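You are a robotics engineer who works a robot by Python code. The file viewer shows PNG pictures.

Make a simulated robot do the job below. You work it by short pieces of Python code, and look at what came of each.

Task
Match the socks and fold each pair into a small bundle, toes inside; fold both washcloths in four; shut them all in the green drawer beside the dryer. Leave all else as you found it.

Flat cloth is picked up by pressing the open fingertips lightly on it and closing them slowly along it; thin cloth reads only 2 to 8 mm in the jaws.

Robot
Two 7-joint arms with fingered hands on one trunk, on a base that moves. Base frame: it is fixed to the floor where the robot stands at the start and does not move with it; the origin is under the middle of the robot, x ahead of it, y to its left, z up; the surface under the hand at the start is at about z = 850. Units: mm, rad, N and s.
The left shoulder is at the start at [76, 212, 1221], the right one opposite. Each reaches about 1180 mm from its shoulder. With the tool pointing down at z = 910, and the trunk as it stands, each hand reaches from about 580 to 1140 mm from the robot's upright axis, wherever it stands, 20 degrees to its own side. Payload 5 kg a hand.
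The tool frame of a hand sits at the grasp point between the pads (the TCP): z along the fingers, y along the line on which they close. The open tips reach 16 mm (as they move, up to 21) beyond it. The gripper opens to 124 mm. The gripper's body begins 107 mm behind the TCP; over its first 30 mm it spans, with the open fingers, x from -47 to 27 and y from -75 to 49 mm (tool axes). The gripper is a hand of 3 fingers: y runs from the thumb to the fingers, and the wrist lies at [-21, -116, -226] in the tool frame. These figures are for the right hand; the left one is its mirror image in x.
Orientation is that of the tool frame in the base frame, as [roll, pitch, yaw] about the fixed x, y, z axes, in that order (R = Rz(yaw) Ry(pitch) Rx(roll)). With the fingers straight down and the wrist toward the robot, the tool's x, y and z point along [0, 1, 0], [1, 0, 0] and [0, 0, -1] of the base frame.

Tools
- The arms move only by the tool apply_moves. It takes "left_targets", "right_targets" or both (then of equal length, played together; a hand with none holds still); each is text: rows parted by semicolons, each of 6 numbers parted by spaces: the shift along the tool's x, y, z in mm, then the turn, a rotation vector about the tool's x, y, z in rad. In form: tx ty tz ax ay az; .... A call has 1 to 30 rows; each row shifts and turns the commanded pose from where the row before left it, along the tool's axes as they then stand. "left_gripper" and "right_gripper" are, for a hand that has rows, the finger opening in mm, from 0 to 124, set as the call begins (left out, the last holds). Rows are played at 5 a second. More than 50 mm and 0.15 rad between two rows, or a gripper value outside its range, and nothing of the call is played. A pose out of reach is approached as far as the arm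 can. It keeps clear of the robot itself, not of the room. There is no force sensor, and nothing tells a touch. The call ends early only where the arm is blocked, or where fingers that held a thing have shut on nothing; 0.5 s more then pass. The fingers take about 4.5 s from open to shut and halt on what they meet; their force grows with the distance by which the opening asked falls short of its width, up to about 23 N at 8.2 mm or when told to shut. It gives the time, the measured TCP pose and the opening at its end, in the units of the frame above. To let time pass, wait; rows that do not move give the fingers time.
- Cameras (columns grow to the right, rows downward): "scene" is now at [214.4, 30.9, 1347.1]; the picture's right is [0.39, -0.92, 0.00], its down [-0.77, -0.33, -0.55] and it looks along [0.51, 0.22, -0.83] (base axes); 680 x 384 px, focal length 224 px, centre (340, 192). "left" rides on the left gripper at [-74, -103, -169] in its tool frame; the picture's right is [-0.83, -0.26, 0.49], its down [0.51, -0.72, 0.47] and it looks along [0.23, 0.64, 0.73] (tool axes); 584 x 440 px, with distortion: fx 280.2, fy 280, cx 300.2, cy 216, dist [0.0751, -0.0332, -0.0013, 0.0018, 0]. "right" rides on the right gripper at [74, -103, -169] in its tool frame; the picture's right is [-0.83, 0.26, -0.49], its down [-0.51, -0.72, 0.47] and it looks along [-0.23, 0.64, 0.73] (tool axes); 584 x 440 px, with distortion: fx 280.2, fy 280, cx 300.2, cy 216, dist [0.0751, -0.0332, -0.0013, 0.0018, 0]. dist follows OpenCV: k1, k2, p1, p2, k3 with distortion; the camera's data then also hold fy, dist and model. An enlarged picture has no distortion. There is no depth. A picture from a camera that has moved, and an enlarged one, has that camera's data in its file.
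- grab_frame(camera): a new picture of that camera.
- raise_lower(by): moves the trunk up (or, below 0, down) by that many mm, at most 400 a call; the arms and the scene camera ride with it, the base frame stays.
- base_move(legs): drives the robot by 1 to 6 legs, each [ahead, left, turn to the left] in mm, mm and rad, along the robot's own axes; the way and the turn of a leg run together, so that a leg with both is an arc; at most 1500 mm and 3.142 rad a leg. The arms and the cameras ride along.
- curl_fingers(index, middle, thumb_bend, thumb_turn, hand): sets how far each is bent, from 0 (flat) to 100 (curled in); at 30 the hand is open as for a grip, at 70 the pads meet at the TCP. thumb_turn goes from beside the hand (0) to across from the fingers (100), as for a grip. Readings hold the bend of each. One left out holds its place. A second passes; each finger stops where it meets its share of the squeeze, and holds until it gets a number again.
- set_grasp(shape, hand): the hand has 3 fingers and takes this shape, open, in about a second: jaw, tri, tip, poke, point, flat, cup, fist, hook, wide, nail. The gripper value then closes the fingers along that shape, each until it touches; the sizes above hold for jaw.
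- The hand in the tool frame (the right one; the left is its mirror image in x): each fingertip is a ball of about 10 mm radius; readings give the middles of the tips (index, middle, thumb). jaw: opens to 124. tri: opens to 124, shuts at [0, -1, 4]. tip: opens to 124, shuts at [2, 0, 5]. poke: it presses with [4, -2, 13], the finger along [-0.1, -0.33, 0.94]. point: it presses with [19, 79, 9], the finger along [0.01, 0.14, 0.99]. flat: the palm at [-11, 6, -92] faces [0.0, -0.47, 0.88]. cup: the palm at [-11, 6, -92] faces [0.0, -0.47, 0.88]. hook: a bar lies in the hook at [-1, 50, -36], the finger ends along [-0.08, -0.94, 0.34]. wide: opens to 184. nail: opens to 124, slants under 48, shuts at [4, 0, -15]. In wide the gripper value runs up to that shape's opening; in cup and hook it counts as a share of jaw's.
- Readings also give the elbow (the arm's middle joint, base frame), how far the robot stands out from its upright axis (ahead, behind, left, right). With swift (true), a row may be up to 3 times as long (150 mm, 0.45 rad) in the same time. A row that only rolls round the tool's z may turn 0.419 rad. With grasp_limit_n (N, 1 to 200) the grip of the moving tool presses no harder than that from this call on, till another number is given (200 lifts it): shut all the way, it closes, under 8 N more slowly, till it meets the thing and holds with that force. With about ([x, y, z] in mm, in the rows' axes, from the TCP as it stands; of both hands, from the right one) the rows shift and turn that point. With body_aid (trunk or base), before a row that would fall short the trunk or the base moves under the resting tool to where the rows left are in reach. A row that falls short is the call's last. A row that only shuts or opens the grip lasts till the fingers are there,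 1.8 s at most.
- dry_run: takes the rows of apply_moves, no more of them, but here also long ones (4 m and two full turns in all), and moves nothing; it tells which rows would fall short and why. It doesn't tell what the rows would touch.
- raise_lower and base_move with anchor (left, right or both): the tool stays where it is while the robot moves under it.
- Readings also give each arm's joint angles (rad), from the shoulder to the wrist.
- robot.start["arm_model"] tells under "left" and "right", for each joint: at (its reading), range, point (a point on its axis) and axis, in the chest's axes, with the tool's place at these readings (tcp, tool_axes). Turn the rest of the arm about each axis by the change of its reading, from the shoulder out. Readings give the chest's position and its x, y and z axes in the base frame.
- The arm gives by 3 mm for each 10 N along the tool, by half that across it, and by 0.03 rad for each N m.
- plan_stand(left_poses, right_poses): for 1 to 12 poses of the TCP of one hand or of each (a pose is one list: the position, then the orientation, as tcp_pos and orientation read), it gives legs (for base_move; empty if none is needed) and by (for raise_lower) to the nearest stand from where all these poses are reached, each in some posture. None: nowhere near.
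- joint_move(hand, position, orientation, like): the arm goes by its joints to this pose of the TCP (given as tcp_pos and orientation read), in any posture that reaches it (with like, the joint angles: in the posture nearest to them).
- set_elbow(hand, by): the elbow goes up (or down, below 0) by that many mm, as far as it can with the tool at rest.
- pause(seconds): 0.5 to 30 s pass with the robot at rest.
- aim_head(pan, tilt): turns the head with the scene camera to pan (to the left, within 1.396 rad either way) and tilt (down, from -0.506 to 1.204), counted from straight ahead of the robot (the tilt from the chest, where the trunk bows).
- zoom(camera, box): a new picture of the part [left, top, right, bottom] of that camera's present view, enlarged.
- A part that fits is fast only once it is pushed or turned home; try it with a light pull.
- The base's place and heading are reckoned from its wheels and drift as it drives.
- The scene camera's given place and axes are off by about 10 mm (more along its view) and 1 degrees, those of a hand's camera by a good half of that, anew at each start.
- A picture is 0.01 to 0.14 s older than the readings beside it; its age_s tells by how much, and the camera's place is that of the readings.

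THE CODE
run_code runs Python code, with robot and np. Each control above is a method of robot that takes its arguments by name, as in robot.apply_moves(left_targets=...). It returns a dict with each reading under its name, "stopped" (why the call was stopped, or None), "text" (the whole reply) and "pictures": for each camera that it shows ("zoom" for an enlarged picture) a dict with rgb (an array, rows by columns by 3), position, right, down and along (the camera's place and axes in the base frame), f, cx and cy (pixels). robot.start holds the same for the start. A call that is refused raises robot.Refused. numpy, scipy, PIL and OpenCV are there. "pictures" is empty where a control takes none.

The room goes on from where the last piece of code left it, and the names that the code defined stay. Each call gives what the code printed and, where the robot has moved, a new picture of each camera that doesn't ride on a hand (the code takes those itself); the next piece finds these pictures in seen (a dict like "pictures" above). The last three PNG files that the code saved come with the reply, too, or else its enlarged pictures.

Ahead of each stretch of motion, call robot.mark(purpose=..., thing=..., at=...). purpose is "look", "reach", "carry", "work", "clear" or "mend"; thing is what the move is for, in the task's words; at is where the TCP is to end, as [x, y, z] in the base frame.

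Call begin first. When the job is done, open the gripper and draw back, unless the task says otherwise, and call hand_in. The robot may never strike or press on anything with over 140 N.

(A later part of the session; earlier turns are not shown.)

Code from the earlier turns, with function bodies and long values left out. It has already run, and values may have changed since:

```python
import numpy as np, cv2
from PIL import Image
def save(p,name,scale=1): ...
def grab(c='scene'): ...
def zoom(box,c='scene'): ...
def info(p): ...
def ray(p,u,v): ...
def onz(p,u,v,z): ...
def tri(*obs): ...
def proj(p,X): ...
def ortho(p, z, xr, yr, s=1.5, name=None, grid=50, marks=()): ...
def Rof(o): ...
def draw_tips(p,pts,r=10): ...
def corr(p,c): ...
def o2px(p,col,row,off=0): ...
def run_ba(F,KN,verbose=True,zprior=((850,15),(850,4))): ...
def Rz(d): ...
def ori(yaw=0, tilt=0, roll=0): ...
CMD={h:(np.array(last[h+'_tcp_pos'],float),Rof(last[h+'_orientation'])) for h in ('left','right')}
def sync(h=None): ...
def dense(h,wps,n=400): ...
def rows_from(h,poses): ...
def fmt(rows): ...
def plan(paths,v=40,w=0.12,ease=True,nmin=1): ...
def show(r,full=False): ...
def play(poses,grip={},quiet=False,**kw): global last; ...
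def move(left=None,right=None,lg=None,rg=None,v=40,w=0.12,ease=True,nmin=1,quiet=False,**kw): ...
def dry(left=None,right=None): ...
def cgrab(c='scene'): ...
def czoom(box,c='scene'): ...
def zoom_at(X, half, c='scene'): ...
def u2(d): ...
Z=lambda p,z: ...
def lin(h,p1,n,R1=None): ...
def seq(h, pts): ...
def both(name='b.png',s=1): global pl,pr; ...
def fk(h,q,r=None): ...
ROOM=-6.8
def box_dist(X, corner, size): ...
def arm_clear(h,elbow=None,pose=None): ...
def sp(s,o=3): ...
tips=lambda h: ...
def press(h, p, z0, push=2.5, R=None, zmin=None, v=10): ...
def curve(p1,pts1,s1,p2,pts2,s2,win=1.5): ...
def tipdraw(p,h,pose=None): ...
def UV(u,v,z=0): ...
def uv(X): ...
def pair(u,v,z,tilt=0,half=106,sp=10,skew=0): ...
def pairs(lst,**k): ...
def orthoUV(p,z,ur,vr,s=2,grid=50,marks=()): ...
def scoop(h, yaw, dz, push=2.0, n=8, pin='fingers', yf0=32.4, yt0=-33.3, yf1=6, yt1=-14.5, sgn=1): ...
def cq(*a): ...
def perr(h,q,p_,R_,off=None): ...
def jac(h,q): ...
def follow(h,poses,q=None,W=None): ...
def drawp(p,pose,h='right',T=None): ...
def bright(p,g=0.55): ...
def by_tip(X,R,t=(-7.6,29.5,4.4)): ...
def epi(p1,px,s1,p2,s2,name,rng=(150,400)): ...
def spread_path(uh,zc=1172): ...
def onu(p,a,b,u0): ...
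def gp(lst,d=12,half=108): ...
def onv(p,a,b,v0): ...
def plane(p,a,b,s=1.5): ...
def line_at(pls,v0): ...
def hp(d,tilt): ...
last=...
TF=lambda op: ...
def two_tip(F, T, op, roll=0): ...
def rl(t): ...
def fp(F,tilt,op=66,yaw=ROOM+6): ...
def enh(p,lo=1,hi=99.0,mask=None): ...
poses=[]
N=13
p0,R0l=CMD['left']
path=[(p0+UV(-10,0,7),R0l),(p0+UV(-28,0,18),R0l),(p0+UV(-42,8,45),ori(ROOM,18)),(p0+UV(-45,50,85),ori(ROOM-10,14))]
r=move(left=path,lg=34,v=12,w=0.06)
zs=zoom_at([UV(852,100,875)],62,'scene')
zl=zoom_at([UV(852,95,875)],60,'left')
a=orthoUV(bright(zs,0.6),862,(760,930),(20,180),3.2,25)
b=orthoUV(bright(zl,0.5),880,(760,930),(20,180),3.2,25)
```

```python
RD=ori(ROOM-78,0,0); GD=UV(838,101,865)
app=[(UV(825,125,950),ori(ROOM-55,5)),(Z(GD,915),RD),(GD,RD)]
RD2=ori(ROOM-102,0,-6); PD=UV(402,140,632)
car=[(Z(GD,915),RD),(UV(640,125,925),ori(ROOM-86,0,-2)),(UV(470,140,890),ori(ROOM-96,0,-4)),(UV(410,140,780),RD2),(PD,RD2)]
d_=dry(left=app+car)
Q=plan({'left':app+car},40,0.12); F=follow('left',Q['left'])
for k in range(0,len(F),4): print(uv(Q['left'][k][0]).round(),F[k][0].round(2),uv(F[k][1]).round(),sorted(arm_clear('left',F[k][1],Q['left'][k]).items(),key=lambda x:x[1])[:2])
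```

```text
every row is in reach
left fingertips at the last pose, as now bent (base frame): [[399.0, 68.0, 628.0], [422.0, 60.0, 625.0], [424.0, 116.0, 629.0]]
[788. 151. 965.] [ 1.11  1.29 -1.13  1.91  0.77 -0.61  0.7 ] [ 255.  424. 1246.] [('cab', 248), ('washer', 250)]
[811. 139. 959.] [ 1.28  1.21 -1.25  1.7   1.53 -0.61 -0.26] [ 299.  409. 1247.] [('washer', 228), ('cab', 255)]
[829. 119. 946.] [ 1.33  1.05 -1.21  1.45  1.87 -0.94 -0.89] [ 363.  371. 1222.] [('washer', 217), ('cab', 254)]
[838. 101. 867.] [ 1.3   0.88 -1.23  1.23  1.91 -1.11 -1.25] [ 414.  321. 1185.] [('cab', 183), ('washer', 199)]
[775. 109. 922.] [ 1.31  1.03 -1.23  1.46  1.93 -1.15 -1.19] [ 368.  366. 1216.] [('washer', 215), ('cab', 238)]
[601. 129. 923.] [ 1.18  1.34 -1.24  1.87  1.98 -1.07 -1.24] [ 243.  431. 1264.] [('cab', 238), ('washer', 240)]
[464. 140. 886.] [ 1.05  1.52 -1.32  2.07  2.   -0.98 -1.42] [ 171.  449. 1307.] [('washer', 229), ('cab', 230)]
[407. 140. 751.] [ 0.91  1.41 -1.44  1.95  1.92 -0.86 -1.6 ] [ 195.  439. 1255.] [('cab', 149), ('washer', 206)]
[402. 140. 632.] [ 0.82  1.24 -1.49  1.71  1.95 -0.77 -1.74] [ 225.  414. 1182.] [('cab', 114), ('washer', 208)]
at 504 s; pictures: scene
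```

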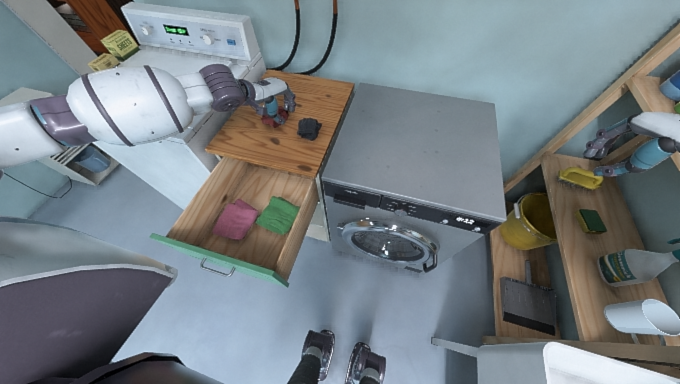

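```python
robot.mark(purpose='reach',thing='dark sock bundle',at=GD.tolist())
r=move(left=app[:2],lg=100,v=16,w=0.1)
zl=zoom_at([UV(835,100,875)],85,'left')
Image.fromarray(cv2.resize(draw_tips(bright(zl,0.55),[GD+RD@np.array(t) for t in last['left_fingertips']]),None,fx=1.4,fy=1.4,interpolation=cv2.INTER_CUBIC)).save('zl.png')
zs=zoom_at([UV(840,100,875)],85,'scene')
Image.fromarray(cv2.resize(draw_tips(bright(zs,0.55),[GD+RD@np.array(t) for t in last['left_fingertips']]),None,fx=1.4,fy=1.4,interpolation=cv2.INTER_CUBIC)).save('zs.png')
```

```text
t=507.3 stopped=None
 l: [844.0, 0.6, 914.4] err [-0.1, -0.5, -0.6] [-0.002, 0.0, -0.004] open 99.0 tips [[-8.0, 60.0, 5.0], [15.9, 59.1, 4.9], [-0.4, -61.2, 3.5]] elb [445.0, 278.0, 1198.3]
 r: [635.1, -760.1, 1080.3] err [0.7, 0.4, 0.3] [-0.0, -0.001, -0.004] open 27.2 tips [[9.4, 22.6, 5.3], [-14.6, 22.9, 3.9], [0.1, -24.1, 4.0]] elb [83.1, -886.0, 1120.0]
  ! left joints allow a turn about the tool's z of: [1.92, -3.84]
at 507 s; pictures: scene, zl.png, zs.png
```

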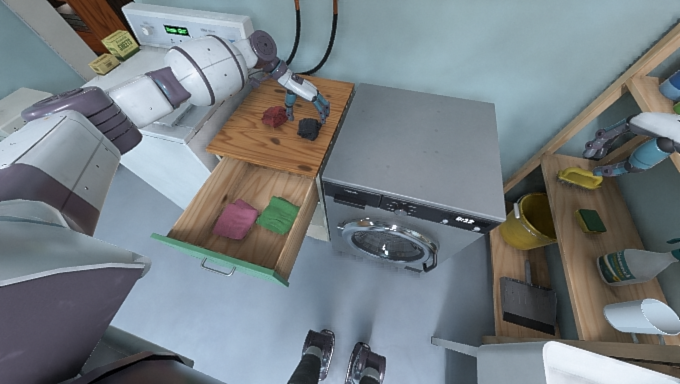

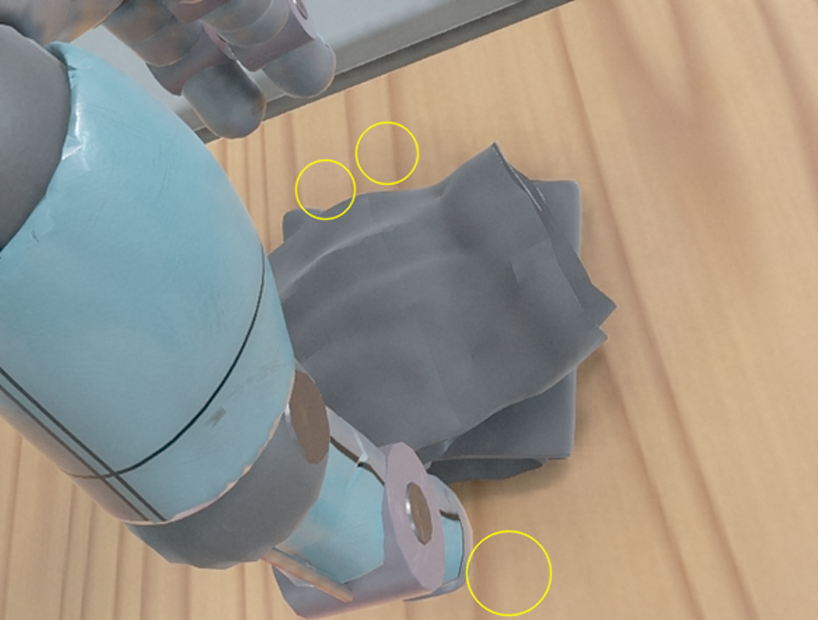

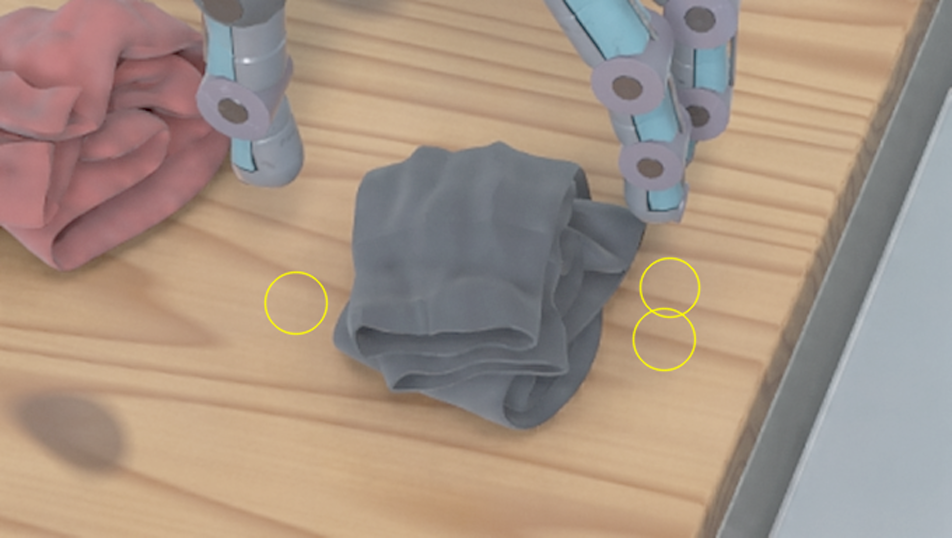

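```python
GD=UV(842,100,864)
r=move(left=[(GD,RD)],v=14,quiet=True); print(r['left_tcp_pos'])
r=play({'left':seq('left',[(GD+[0,0,0.5],13)])},{'left':38},grasp_limit_n=8)
if r['stopped']: sync('left')
zl=zoom_at([UV(838,100,875)],75,'left'); save(bright(zl,0.55),'zl.png',1.3)
zs=zoom_at([UV(840,100,875)],75,'scene'); save(bright(zs,0.55),'zs.png',1.3)
```

```text
[847.8, -0.5, 863.6]
t=512.9 stopped=None
 l: [847.9, -0.8, 863.6] err [-0.0, -0.4, -0.9] [-0.002, 0.0, -0.005] open 30.5 tips [[-8.4, 22.5, 4.7], [15.9, 24.6, 4.0], [0.5, -27.2, 4.4]] elb [449.9, 264.0, 1178.1]
 r: [635.2, -760.2, 1080.3] err [0.8, 0.3, 0.3] [-0.0, -0.001, -0.004] open 27.2 tips [[9.4, 22.6, 5.3], [-14.6, 22.9, 3.9], [0.1, -24.1, 4.0]] elb [83.1, -886.0, 1120.0]
  ! left joints allow a turn about the tool's z of: [1.92, -3.84]
at 513 s; pictures: scene, zl.png, zs.png
```

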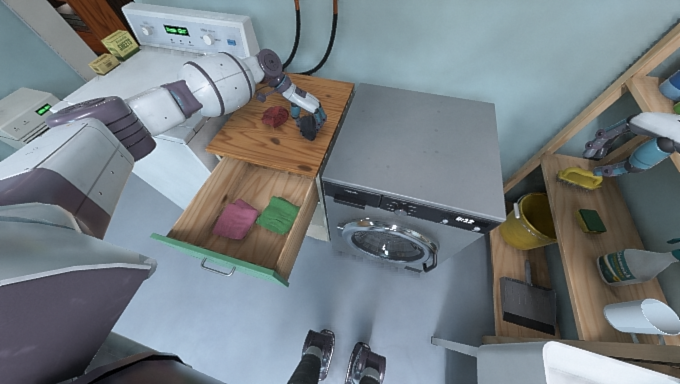

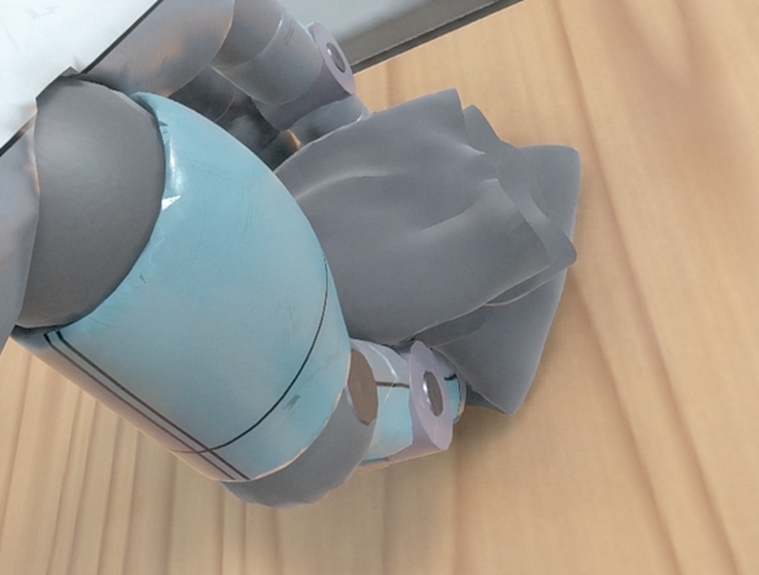

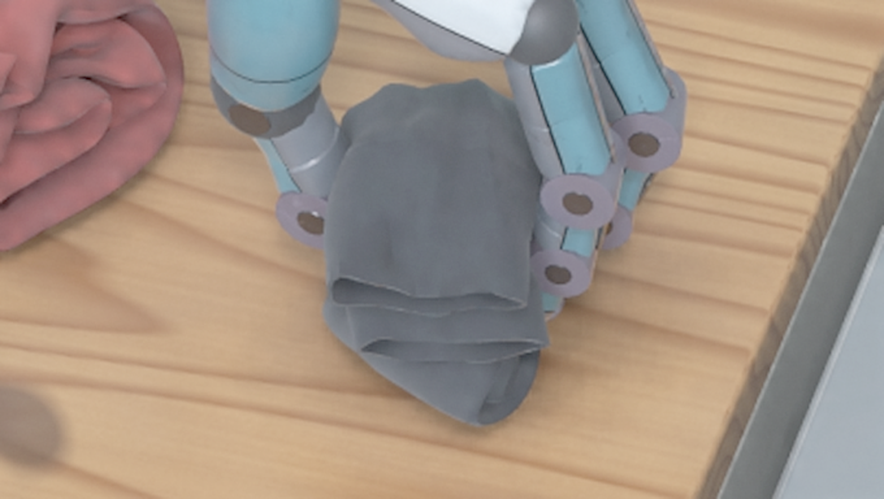

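```python
import inspect
print(CMD)
print(last.keys() if hasattr(last,'keys') else type(last))
print(GD, RD, PD)
for p,R in car: print(uv(p))
```

```text
{'left': (array([847.917,  -0.4  , 864.5  ]), array([[ 0.996,  0.091,  0.   ],
       [ 0.091, -0.996,  0.   ],
       [ 0.   ,  0.   , -1.   ]])), 'right': (array([ 634.42 , -760.467, 1080.   ]), array([[-0.056,  0.983,  0.173],
       [ 0.998,  0.055,  0.01 ],
       [ 0.   ,  0.174, -0.985]]))}
dict_keys(['stopped', 'text', 'time_s', 'left_tcp_pos', 'left_orientation', 'left_opening', 'left_shape', 'left_bend', 'left_fingertips', 'left_joint angles', 'left_elbow', 'right_tcp_pos', 'right_orientation', 'right_opening', 'right_shape', 'right_bend', 'right_fingertips', 'right_joint angles', 'right_elbow', "left joints allow a turn about the tool's z of", 'trunk travel left (down, up)', 'robot x, y, heading', 'stands out', 'chest position', 'chest axes', 'head pan, tilt', 'pictures'])
[847.917  -0.4   864.   ] [[ 0.996  0.091  0.   ]
 [ 0.091 -0.996  0.   ]
 [ 0.     0.    -1.   ]] [415.749  91.417 632.   ]
[838. 101. 915.]
[640. 125. 925.]
[470. 140. 890.]
[410. 140. 780.]
[402. 140. 632.]
at 513 s; pictures: none, as the robot has not moved
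```

```python
robot.mark(purpose="carry",thing="dark sock bundle",at=[float(x) for x in PD])
r=move(left=[car[0]],v=20)
a=zoom_at(UV(842,100,890),150); b=cgrab('left')
save(bright(a,0.6),'a.png') if False else None
```

```text
t=514.0 stopped=None
 l: [844.5, 1.4, 913.5] err [0.4, 0.3, -1.5] [-0.002, 0.0, -0.005] open 30.2 tips [[-7.7, 22.1, 5.0], [15.9, 24.6, 4.0], [0.5, -27.2, 4.4]] elb [445.8, 279.1, 1200.0]
 r: [635.1, -760.0, 1080.1] err [0.7, 0.5, 0.1] [-0.0, -0.001, -0.004] open 27.2 tips [[9.4, 22.6, 5.3], [-14.6, 22.9, 3.9], [0.1, -24.1, 4.0]] elb [83.1, -886.0, 1119.3]
  ! left joints allow a turn about the tool's z of: [1.92, -3.84]
at 514 s; pictures: scene, 994_zoom.png
```

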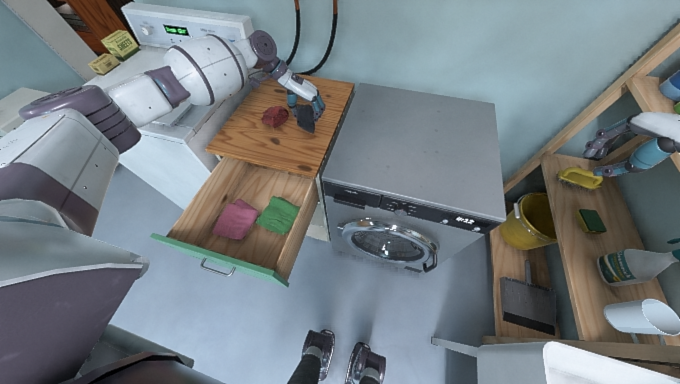

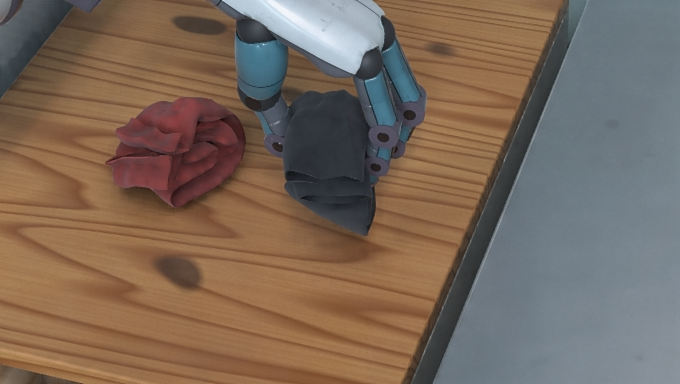

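```python
a=zoom_at(UV(825,100,890),80); save(bright(a,0.55),'a.png')
b=cgrab('left'); save(bright(b,0.55),'b.png',1.5)
c=zoom_at(UV(865,264,870),75); save(bright(c,0.7),'c.png')
```

```text
at 516 s; pictures: a.png, b.png, c.png
```

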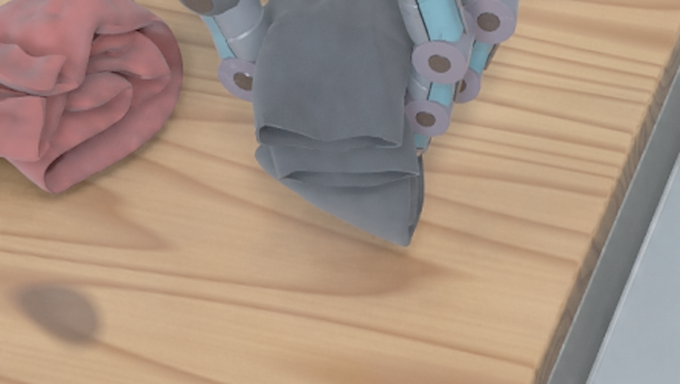

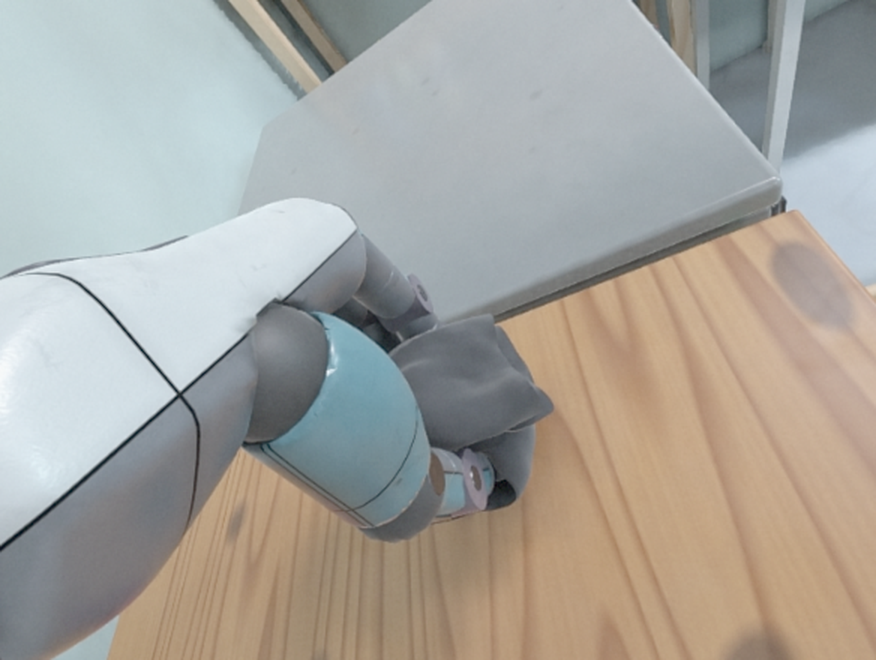

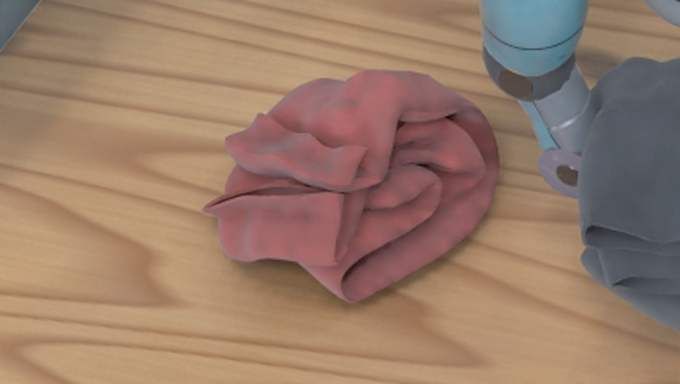

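```python
r=move(left=car[1:4]+[(UV(404,140,690),RD2)],v=40)
a=zoom_at(UV(410,150,660),170); save(bright(a,0.65),'a.png')
b=cgrab('left'); save(bright(b,0.6),'b.png',1.5)
```

```text
t=519.9 stopped=None
 l: [418.0, 91.0, 688.4] err [0.3, -0.2, -1.6] [-0.001, 0.005, 0.002] open 30.2 tips [[-7.7, 22.1, 5.0], [15.9, 24.6, 4.0], [0.5, -27.2, 4.4]] elb [258.0, 400.1, 1216.0]
 r: [635.2, -760.1, 1080.5] err [0.8, 0.4, 0.5] [-0.0, -0.001, -0.004] open 27.2 tips [[9.4, 22.6, 5.3], [-14.6, 22.9, 3.9], [0.1, -24.1, 4.0]] elb [83.0, -885.9, 1119.8]
  ! left joints allow a turn about the tool's z of: [2.443, -0.698]
at 520 s; pictures: scene, a.png, b.png
```

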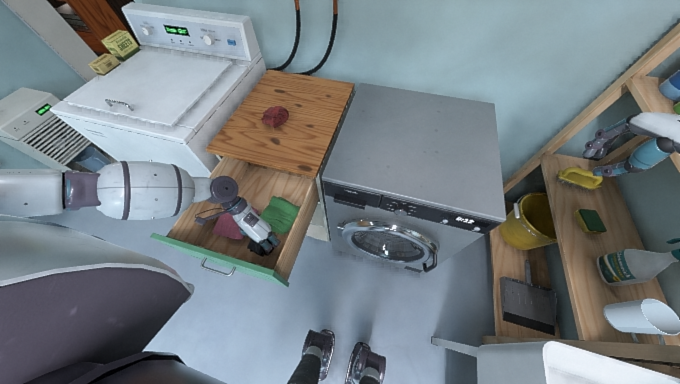

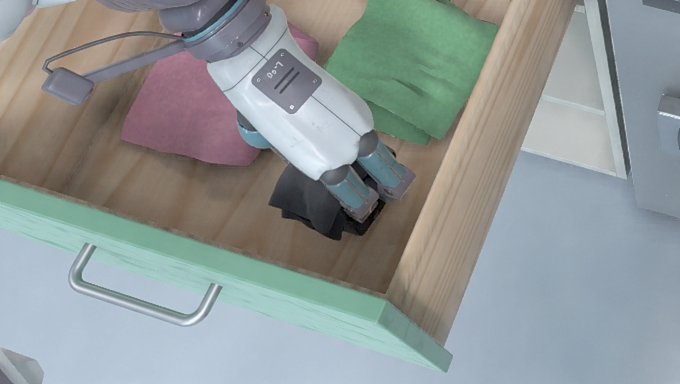

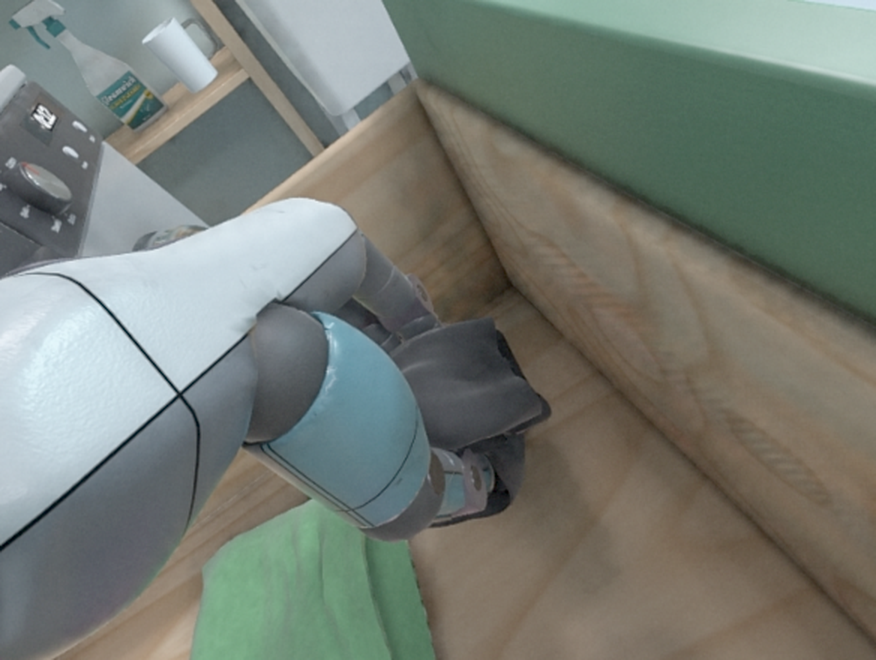

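```python
PD=UV(406,140,630)
r=move(left=[(PD,RD2)],v=20)
robot.mark(purpose="clear",thing="dark sock bundle",at=[float(x) for x in UV(420,140,760)])
r=move(left=[(PD+[0,0,0.5],RD2)],lg=78,nmin=7)
a=zoom_at(UV(410,150,640),110); save(bright(a,0.55),'a.png')
b=cgrab('left'); save(bright(b,0.55),'b.png',1.5)
```

```text
t=521.7 stopped=None
 l: [419.6, 89.6, 632.3] err [-0.1, -1.3, 2.3] [-0.003, 0.005, 0.002] open 30.5 tips [[-7.7, 22.1, 5.0], [15.2, 22.9, 3.9], [-1.7, -27.8, 3.8]] elb [269.2, 383.1, 1177.0]
 r: [634.2, -760.9, 1079.7] err [-0.2, -0.4, -0.3] [-0.0, -0.001, -0.004] open 27.2 tips [[9.4, 22.6, 5.3], [-14.6, 22.9, 3.9], [0.1, -24.1, 4.0]] elb [82.0, -885.9, 1120.1]
  ! left joints allow a turn about the tool's z of: [2.793, -0.698]
t=524.2 stopped=None
 l: [420.0, 89.3, 631.5] err [0.3, -1.6, 1.0] [-0.008, 0.009, 0.003] open 77.5 tips [[-8.4, 48.2, 4.6], [14.6, 49.5, 5.3], [-0.1, -50.2, 3.2]] elb [269.1, 383.1, 1176.1]
 r: [634.8, -760.7, 1080.3] err [0.4, -0.2, 0.3] [-0.0, -0.001, -0.004] open 27.2 tips [[9.4, 22.6, 5.3], [-14.6, 22.9, 3.9], [0.1, -24.1, 4.0]] elb [83.0, -886.1, 1120.0]
  ! left joints allow a turn about the tool's z of: [2.793, -0.698]
at 524 s; pictures: scene, a.png, b.png
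```

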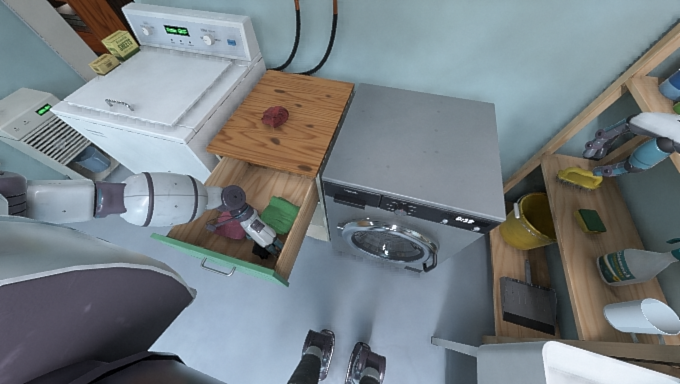

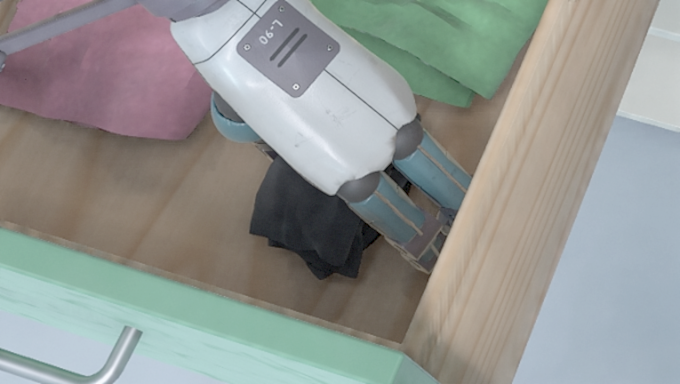

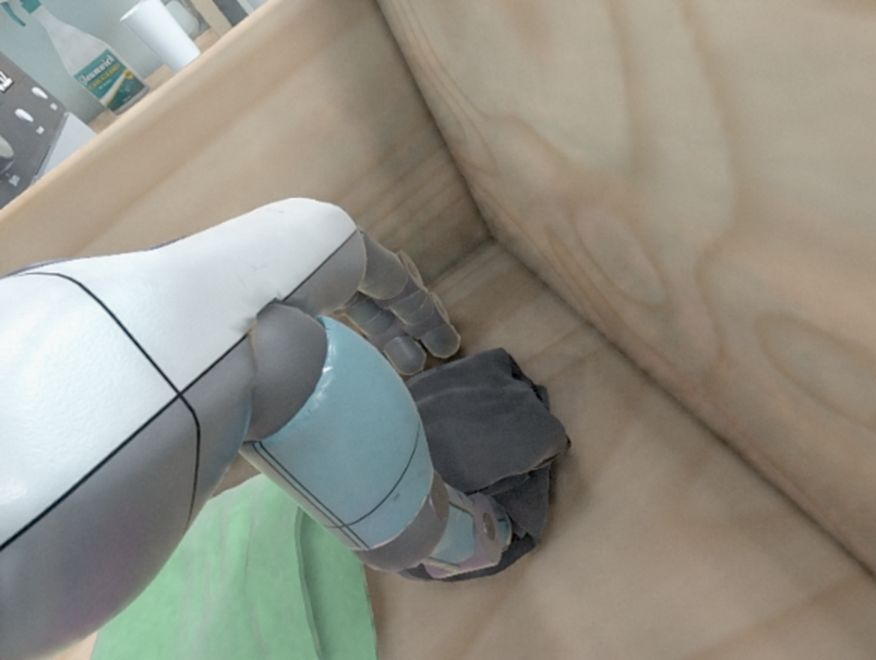

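```python
robot.mark(purpose="clear",thing="dark sock bundle",at=[float(x) for x in UV(440,150,860)])
r=move(left=[(UV(407,143,645),RD2),(UV(410,145,690),RD2)],lg=90,v=14)
r=move(left=[(UV(418,148,790),RD2),(UV(450,160,880),ori(ROOM-92,0,-4))],v=45)
a=zoom_at(UV(410,150,640),90); save(bright(a,0.5),'a.png')
b=cgrab('left'); save(bright(b,0.55),'b.png',1.5)
```

```text
t=525.5 stopped=None
 l: [424.8, 95.3, 689.0] err [0.5, -0.1, -1.0] [-0.002, 0.005, -0.0] open 89.0 tips [[-7.8, 53.6, 5.2], [16.5, 54.3, 5.5], [-0.2, -55.8, 3.6]] elb [259.0, 398.8, 1216.9]
 r: [635.2, -760.5, 1080.6] err [0.8, -0.0, 0.6] [-0.0, -0.001, -0.004] open 27.2 tips [[9.4, 22.6, 5.3], [-14.6, 22.9, 3.9], [0.1, -24.1, 4.0]] elb [83.0, -886.1, 1120.0]
  ! left joints allow a turn about the tool's z of: [2.793, -0.698]
t=527.3 stopped=None
 l: [466.5, 106.0, 879.3] err [0.7, 0.4, -0.7] [-0.0, 0.004, 0.001] open 89.0 tips [[-7.8, 53.6, 5.2], [16.5, 54.3, 5.5], [-0.2, -55.8, 3.6]] elb [202.9, 431.3, 1325.1]
 r: [635.2, -760.2, 1080.3] err [0.8, 0.3, 0.3] [-0.0, -0.001, -0.004] open 27.2 tips [[9.4, 22.6, 5.3], [-14.6, 22.9, 3.9], [0.1, -24.1, 4.0]] elb [83.0, -886.1, 1120.0]
  ! left joints allow a turn about the tool's z of: [2.443, -0.698]
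at 527 s; pictures: scene, a.png, b.png
```

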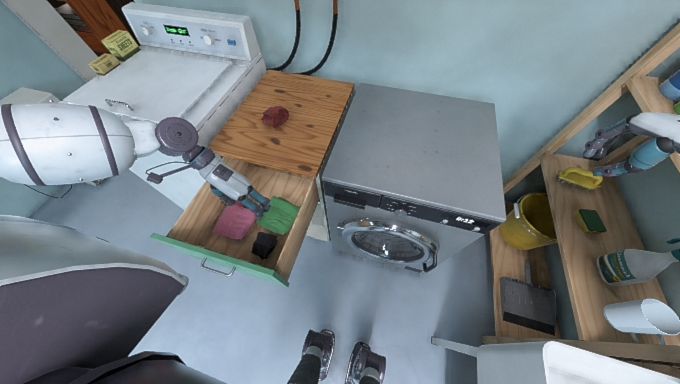

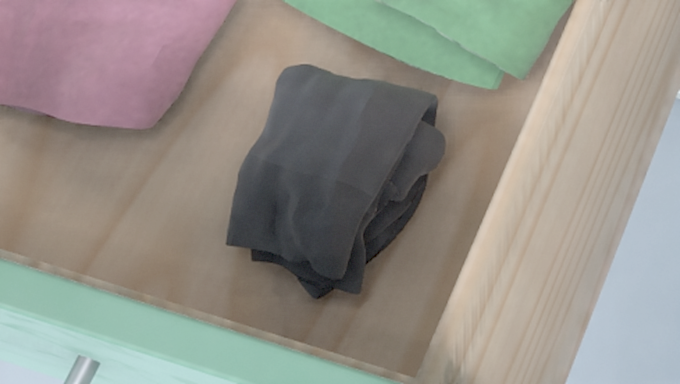

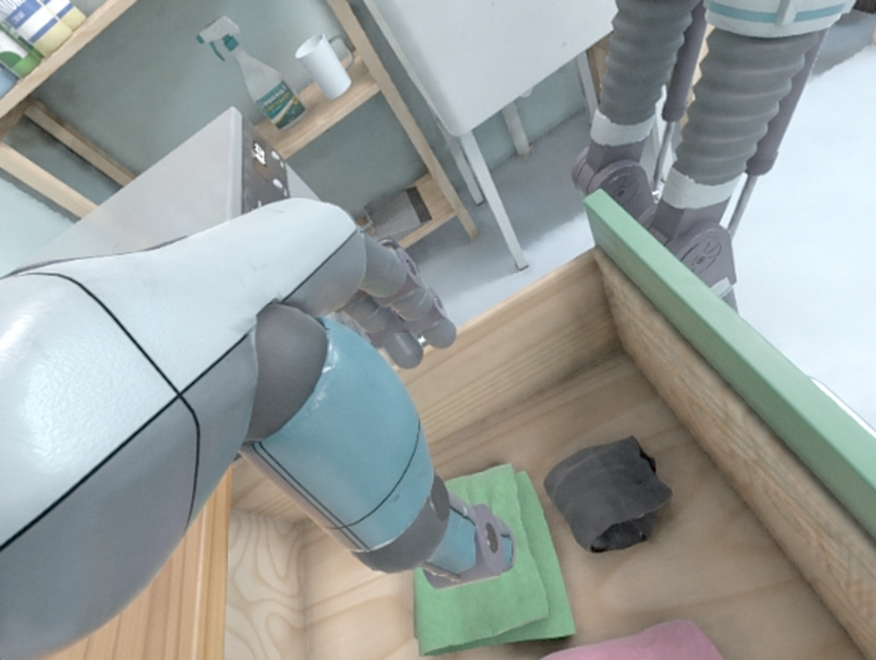

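```python
a=zoom_at(UV(415,130,640),62); save(enh(a) if False else bright(a,0.45),'a.png',1.5)
b=zoom_at(UV(410,140,635),70,'left'); save(bright(b,0.5),'b.png',1.5)
o=orthoUV(a,645,(330,500),(50,220),s=5,grid=20)
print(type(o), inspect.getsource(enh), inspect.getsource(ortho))
```

```text
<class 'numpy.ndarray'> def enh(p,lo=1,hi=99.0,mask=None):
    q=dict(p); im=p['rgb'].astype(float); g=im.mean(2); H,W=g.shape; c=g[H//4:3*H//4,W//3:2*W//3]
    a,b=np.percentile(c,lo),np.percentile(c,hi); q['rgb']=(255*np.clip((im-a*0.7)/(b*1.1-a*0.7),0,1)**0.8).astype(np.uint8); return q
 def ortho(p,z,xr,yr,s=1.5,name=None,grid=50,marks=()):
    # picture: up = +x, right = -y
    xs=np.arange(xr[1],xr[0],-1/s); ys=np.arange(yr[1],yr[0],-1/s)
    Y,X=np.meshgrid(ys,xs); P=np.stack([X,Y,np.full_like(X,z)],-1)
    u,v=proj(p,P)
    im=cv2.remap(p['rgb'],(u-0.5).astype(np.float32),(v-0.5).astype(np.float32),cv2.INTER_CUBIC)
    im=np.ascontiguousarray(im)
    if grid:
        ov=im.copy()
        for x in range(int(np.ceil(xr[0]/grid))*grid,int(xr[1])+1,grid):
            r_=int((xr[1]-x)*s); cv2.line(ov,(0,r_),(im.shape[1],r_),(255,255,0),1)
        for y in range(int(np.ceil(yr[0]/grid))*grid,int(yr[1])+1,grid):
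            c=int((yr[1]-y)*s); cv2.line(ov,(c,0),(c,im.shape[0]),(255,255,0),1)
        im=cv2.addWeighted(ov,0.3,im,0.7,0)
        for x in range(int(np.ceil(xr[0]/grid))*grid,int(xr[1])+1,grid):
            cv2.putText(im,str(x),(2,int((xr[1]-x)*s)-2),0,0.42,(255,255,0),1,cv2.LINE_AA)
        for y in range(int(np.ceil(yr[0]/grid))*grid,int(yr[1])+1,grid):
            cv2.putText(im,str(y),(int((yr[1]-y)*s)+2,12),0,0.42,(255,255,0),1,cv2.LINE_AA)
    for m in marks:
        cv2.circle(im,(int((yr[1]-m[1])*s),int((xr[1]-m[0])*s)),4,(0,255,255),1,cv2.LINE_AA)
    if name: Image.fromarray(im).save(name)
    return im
at 527 s; pictures: a.png, b.png
```

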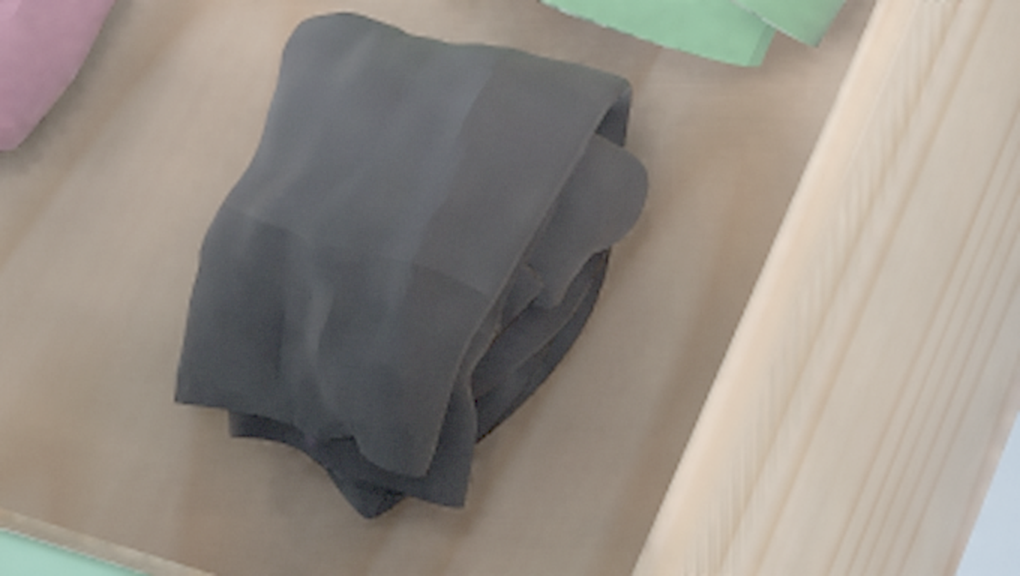

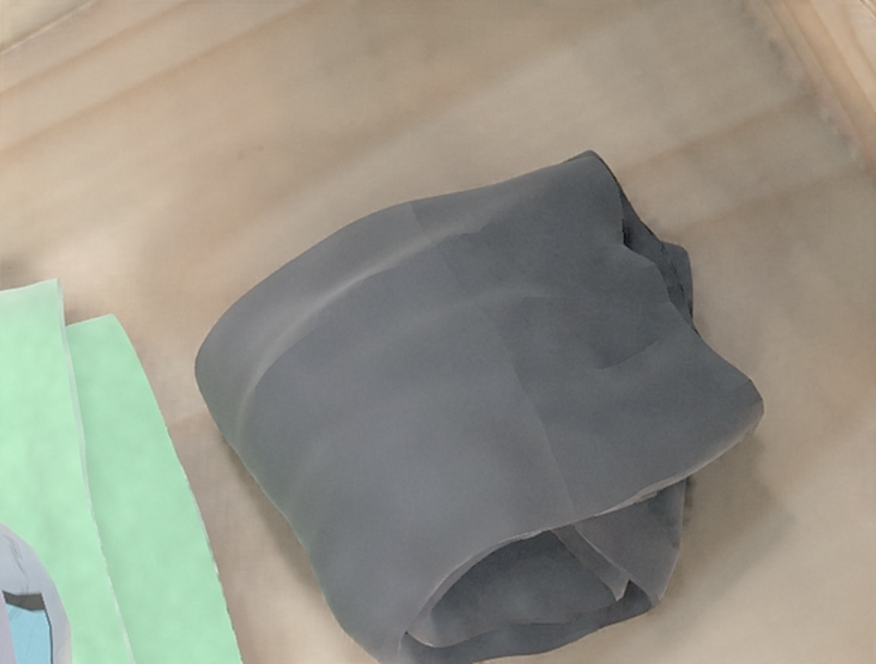

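```python
print(uv(a['position']),uv(b['position']))
def T2(pa,pb): 
    return tri([a,b],[np.array(pa)/1.5,np.array(pb)/1.5])
```

```text
[ 235.3 -217.8 1485.6] [ 391.6  257.9 1059.3]
at 527 s; pictures: none, as the robot has not moved
```

```python
def T2(pa,pb):
    X,e=tri((a,pa[0]/1.5,pa[1]/1.5),(b,pb[0]/1.5,pb[1]/1.5)); return uv(X).round(0),e
print('cuff right corner',T2((428,476),(592,152)))
print('cuff left corner',T2((177,402),(762,410)))
print('cuff seam right',T2((492,293),(412,202)))
print('cuff seam left',T2((225,205),(578,520)))
print('rear right',T2((625,80),(200,360)))
for z in (620,630,640,650,660):
    print(z,'bit',uv(onz(a,648/1.5,190/1.5,z)).round(0),'bottom edge',uv(onz(a,600/1.5,300/1.5,z)).round(0), uv(onz(a,480/1.5,440/1.5,z)).round(0))
    X=onz(a,648/1.5,190/1.5,z); print('   in b',np.array(proj(b,X))*1.5)
```

```text
cuff right corner (array([369., 126., 658.]), [3.4, 3.4])
cuff left corner (array([368., 181., 664.]), [2.5, 2.5])
cuff seam right (array([405., 125., 673.]), [3.6, 3.6])
cuff seam left (array([406., 186., 674.]), [3.1, 3.1])
rear right (array([460., 127., 651.]), [4.2, 4.2])
620 bit [451. 123. 620.] bottom edge [425. 122. 620.] [389. 134. 620.]
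   in b [250.067 362.208]
630 bit [448. 119. 630.] bottom edge [422. 118. 630.] [387. 130. 630.]
   in b [240.393 329.604]
640 bit [446. 115. 640.] bottom edge [420. 115. 640.] [386. 126. 640.]
   in b [230.472 296.168]
650 bit [443. 111. 650.] bottom edge [418. 111. 650.] [384. 122. 650.]
   in b [220.295 261.868]
660 bit [441. 107. 660.] bottom edge [416. 107. 660.] [382. 118. 660.]
   in b [209.852 226.671]
at 527 s; pictures: none, as the robot has not moved
```

```python
RR=ori(ROOM-78)
w=[(UV(640,210,950),ori(ROOM-85,0,-2)),(UV(876,276,985),RR)]
d=dry(left=w)
if 'short' not in d['text'] or 'no row' in d['text'].lower():
    robot.mark(purpose="reach",thing="red sock bundle",at=[float(x) for x in w[-1][0]])
    r=move(left=w,lg=104,v=45)
    b=zoom_at(UV(865,264,870),75,'left'); save(bright(b,0.75),'b.png',1.5)
    a=zoom_at(UV(865,264,870),70); save(bright(a,0.7),'a.png',1.5)
```

```text
every row is in reach
left fingertips at the last pose, as now bent (base frame): [[900.0, 115.0, 979.0], [924.0, 117.0, 979.0], [898.0, 226.0, 980.0]]
t=530.1 stopped=None
 l: [902.5, 170.7, 984.0] err [-0.0, 0.4, -1.0] [-0.004, 0.002, -0.001] open 104.2 tips [[-7.3, 61.6, 5.4], [15.9, 61.2, 5.1], [1.2, -62.6, 4.3]] elb [470.8, 266.9, 1238.0]
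 r: [635.1, -759.8, 1080.4] err [0.7, 0.7, 0.4] [-0.0, -0.001, -0.004] open 27.2 tips [[9.4, 22.6, 5.3], [-14.6, 22.9, 3.9], [0.1, -24.1, 4.0]] elb [83.1, -886.0, 1119.2]
  ! left joints allow a turn about the tool's z of: [0.524, -4.363]
at 530 s; pictures: scene, b.png, a.png
```

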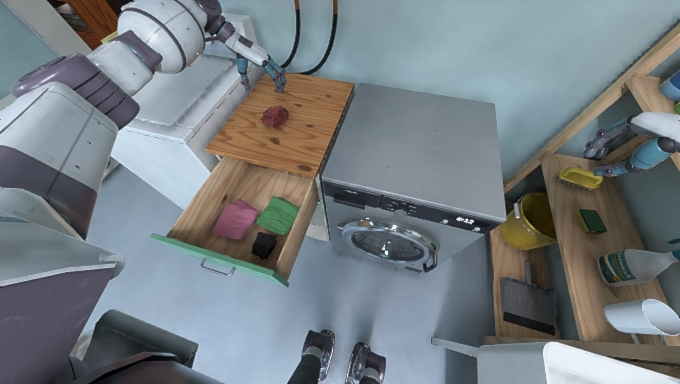

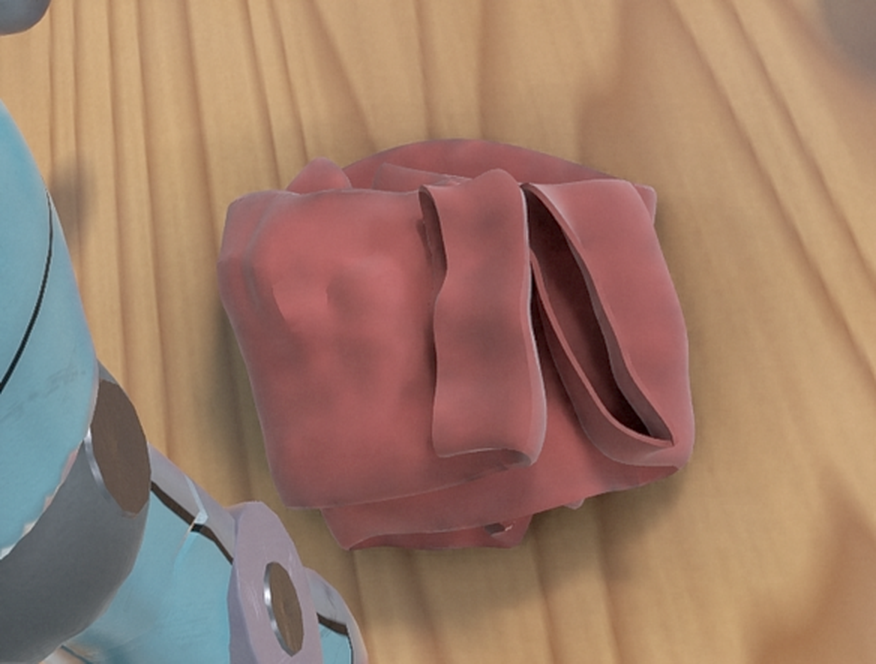

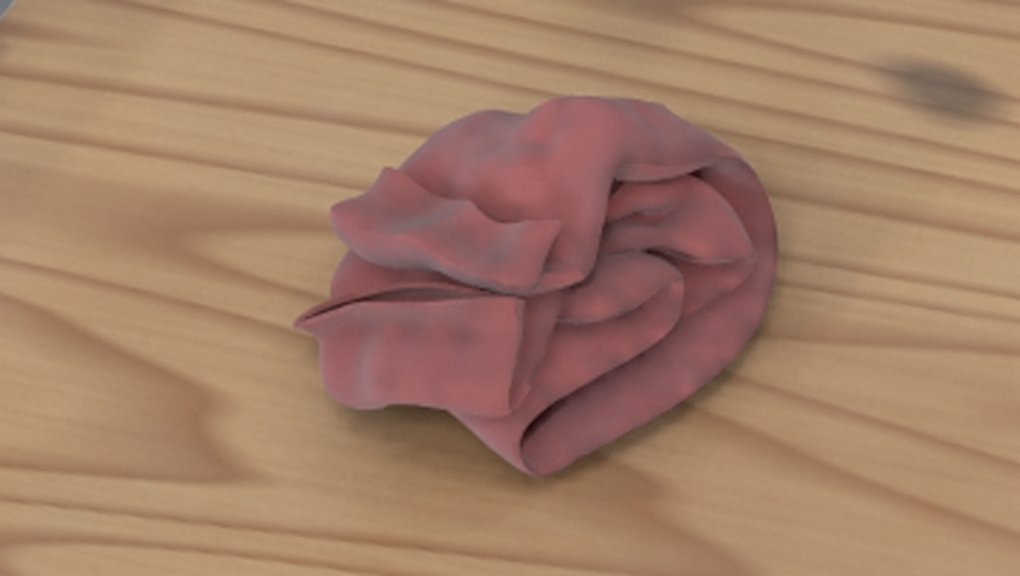

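```python
print(uv(a['position']),uv(b['position']))
for n,pa,pb in [('top cuff end right',(558,220),(421,187)),('top cuff end left',(388,168),(437,456)),('top cuff fold left',(332,210),(530,464)),('top cuff fold right',(535,290),(510,172)),
                ('low cuff end right',(522,298),(524,185)),('low cuff end left',(297,324),(674,442)),('low cuff fold right',(508,415),(635,182)),
                ('bottom front right',(535,475),(655,190)),('toe bit',(752,255),(320,160)),('rear right',(735,155),(232,200))]:
    print(n,T2(pa,pb))
o1=orthoUV(b,885,(790,950),(190,350),s=4,grid=20); o2=orthoUV(b,855,(790,950),(190,350),s=4,grid=20)
Image.fromarray(np.hstack([o1,o2])).save('o.png')
```

```text
[ 236.  -217.8 1484.4] [ 782.7  354.9 1159.2]
top cuff end right (array([855., 242., 904.]), [2.0, 2.0])
top cuff end left (array([865., 293., 899.]), [3.0, 3.0])
top cuff fold left (array([847., 298., 900.]), [2.7, 2.7])
top cuff fold right (array([838., 241., 898.]), [2.2, 2.2])
low cuff end right (array([836., 244., 896.]), [2.2, 2.2])
low cuff end left (array([822., 297., 889.]), [1.6, 1.6])
low cuff fold right (array([816., 243., 879.]), [2.0, 2.0])
bottom front right (array([814., 240., 863.]), [1.9, 1.9])
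toe bit (array([888., 214., 874.]), [2.4, 2.4])
rear right (array([907., 224., 886.]), [2.1, 2.1])
at 530 s; pictures: o.png
```

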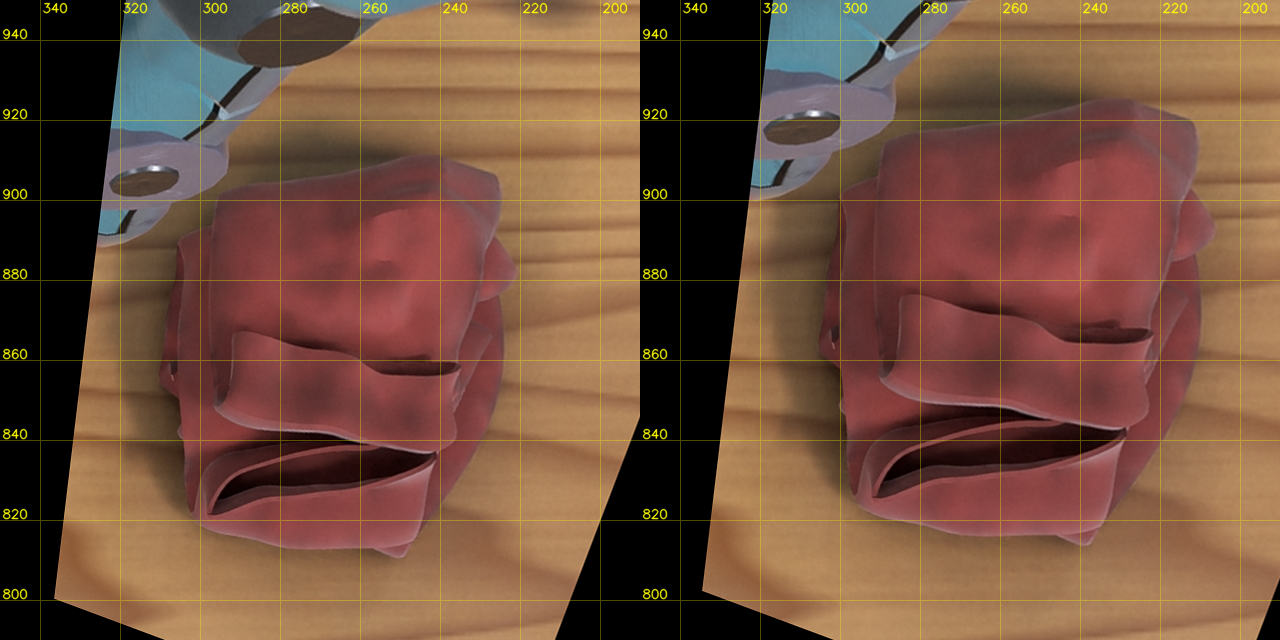

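```python
import os, glob
fs=sorted(glob.glob('*'),key=os.path.getmtime); print(os.getcwd(),len(fs)); print(fs[-60:])
pv=[k for k,v in globals().items() if isinstance(v,dict) and 'rgb' in v]; print(pv)
```

```text
/workdir/runs/start0 16
['now.json', 'printed.txt', 'r.png', 'zr.png', 's.png', 'l.png', 'z2.png', 'z1.png', 'z3.png', 'zl.png', 'zs.png', 'c.png', 'b.png', 'a.png', 'pics', 'o.png']
['ps', 'pl', 'pr', 'z1', 'ps2', 'z2', 'z3', 'za', 'zb', 'zg', 'zp', 'zr1', 'zl1', 'zs2', 'zrt', 'zlt', 'zs', 'cps', 'cps2', 'cz1', 'czl1', 'zl', 'zr', 'zw', 'p4', 'zd', 'zp2', 'zl2', 'a', 'b', 'gzl', 'gzr', 'zl_b', 'zD', 'c', 'p5', 'gs', 'gr2', 'zr2', 'zs1', 'zr1_', 'zl0']
at 530 s; pictures: none, as the robot has not moved
```

```python
fs=sorted(glob.glob('pics/*.png'),key=os.path.getmtime); print(len(fs)); print(fs[:5],fs[-5:])
zs_=[f for f in fs if 'zoom' in f]; print(len(zs_))
sc=[]
for f in zs_:
    im=np.array(Image.open(f).convert('RGB').resize((170,96))).astype(float)
    red=((im[...,0]>1.9*im[...,1])&(im[...,0]>1.8*im[...,2])&(im[...,0]>60)&(abs(im[...,1]-im[...,2])<14)).mean()
    if red>0.03: sc.append((f,round(red,2)))
print(len(sc),[(os.path.basename(f)[:4],r) for f,r in sc])
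```

```text
776
['pics/011_zoom.png', 'pics/001_scene.png', 'pics/408_zoom.png', 'pics/786_zoom.png', 'pics/272_zoom.png'] ['pics/930_scene.png', 'pics/640_zoom.png', 'pics/031_zoom.png', 'pics/542_zoom.png', 'pics/719_right.png']
275
30 [('142_', np.float64(0.07)), ('134_', np.float64(0.05)), ('998_', np.float64(0.05)), ('237_', np.float64(0.03)), ('948_', np.float64(0.04)), ('062_', np.float64(0.12)), ('221_', np.float64(0.04)), ('958_', np.float64(0.08)), ('108_', np.float64(0.08)), ('1028', np.float64(0.1)), ('102_', np.float64(0.08)), ('068_', np.float64(0.07)), ('126_', np.float64(0.04)), ('110_', np.float64(0.14)), ('983_', np.float64(0.04)), ('081_', np.float64(0.15)), ('094_', np.float64(0.05)), ('074_', np.float64(0.1)), ('1001', np.float64(0.08)), ('128_', np.float64(0.08)), ('1026', np.float64(0.17)), ('990_', np.float64(0.04)), ('119_', np.float64(0.06)), ('088_', np.float64(0.13)), ('195_', np.float64(0.04)), ('132_', np.float64(0.03)), ('185_', np.float64(0.05)), ('210_', np.float64(0.04)), ('202_', np.float64(0.05)), ('031_', np.float64(0.03))]
at 530 s; pictures: none, as the robot has not moved
```

```python
sel=sorted([f for f,r in sc],key=lambda f:int(os.path.basename(f).split('_')[0]))
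sel=[f for f in sel if 120<int(os.path.basename(f).split('_')[0])<300]
ims=[]
for f in sel:
    im=Image.open(f).convert('RGB'); im.thumbnail((480,340)); c=Image.new('RGB',(480,340)); c.paste(im,(0,0)); c=np.array(c); cv2.putText(c,os.path.basename(f),(4,16),0,0.55,(255,255,0),1); ims.append(c)
while len(ims)%3: ims.append(np.zeros_like(ims[0]))
Image.fromarray(np.vstack([np.hstack(ims[i:i+3]) for i in range(0,len(ims),3)])).save('m.png')
```

```text
at 530 s; pictures: m.png
```

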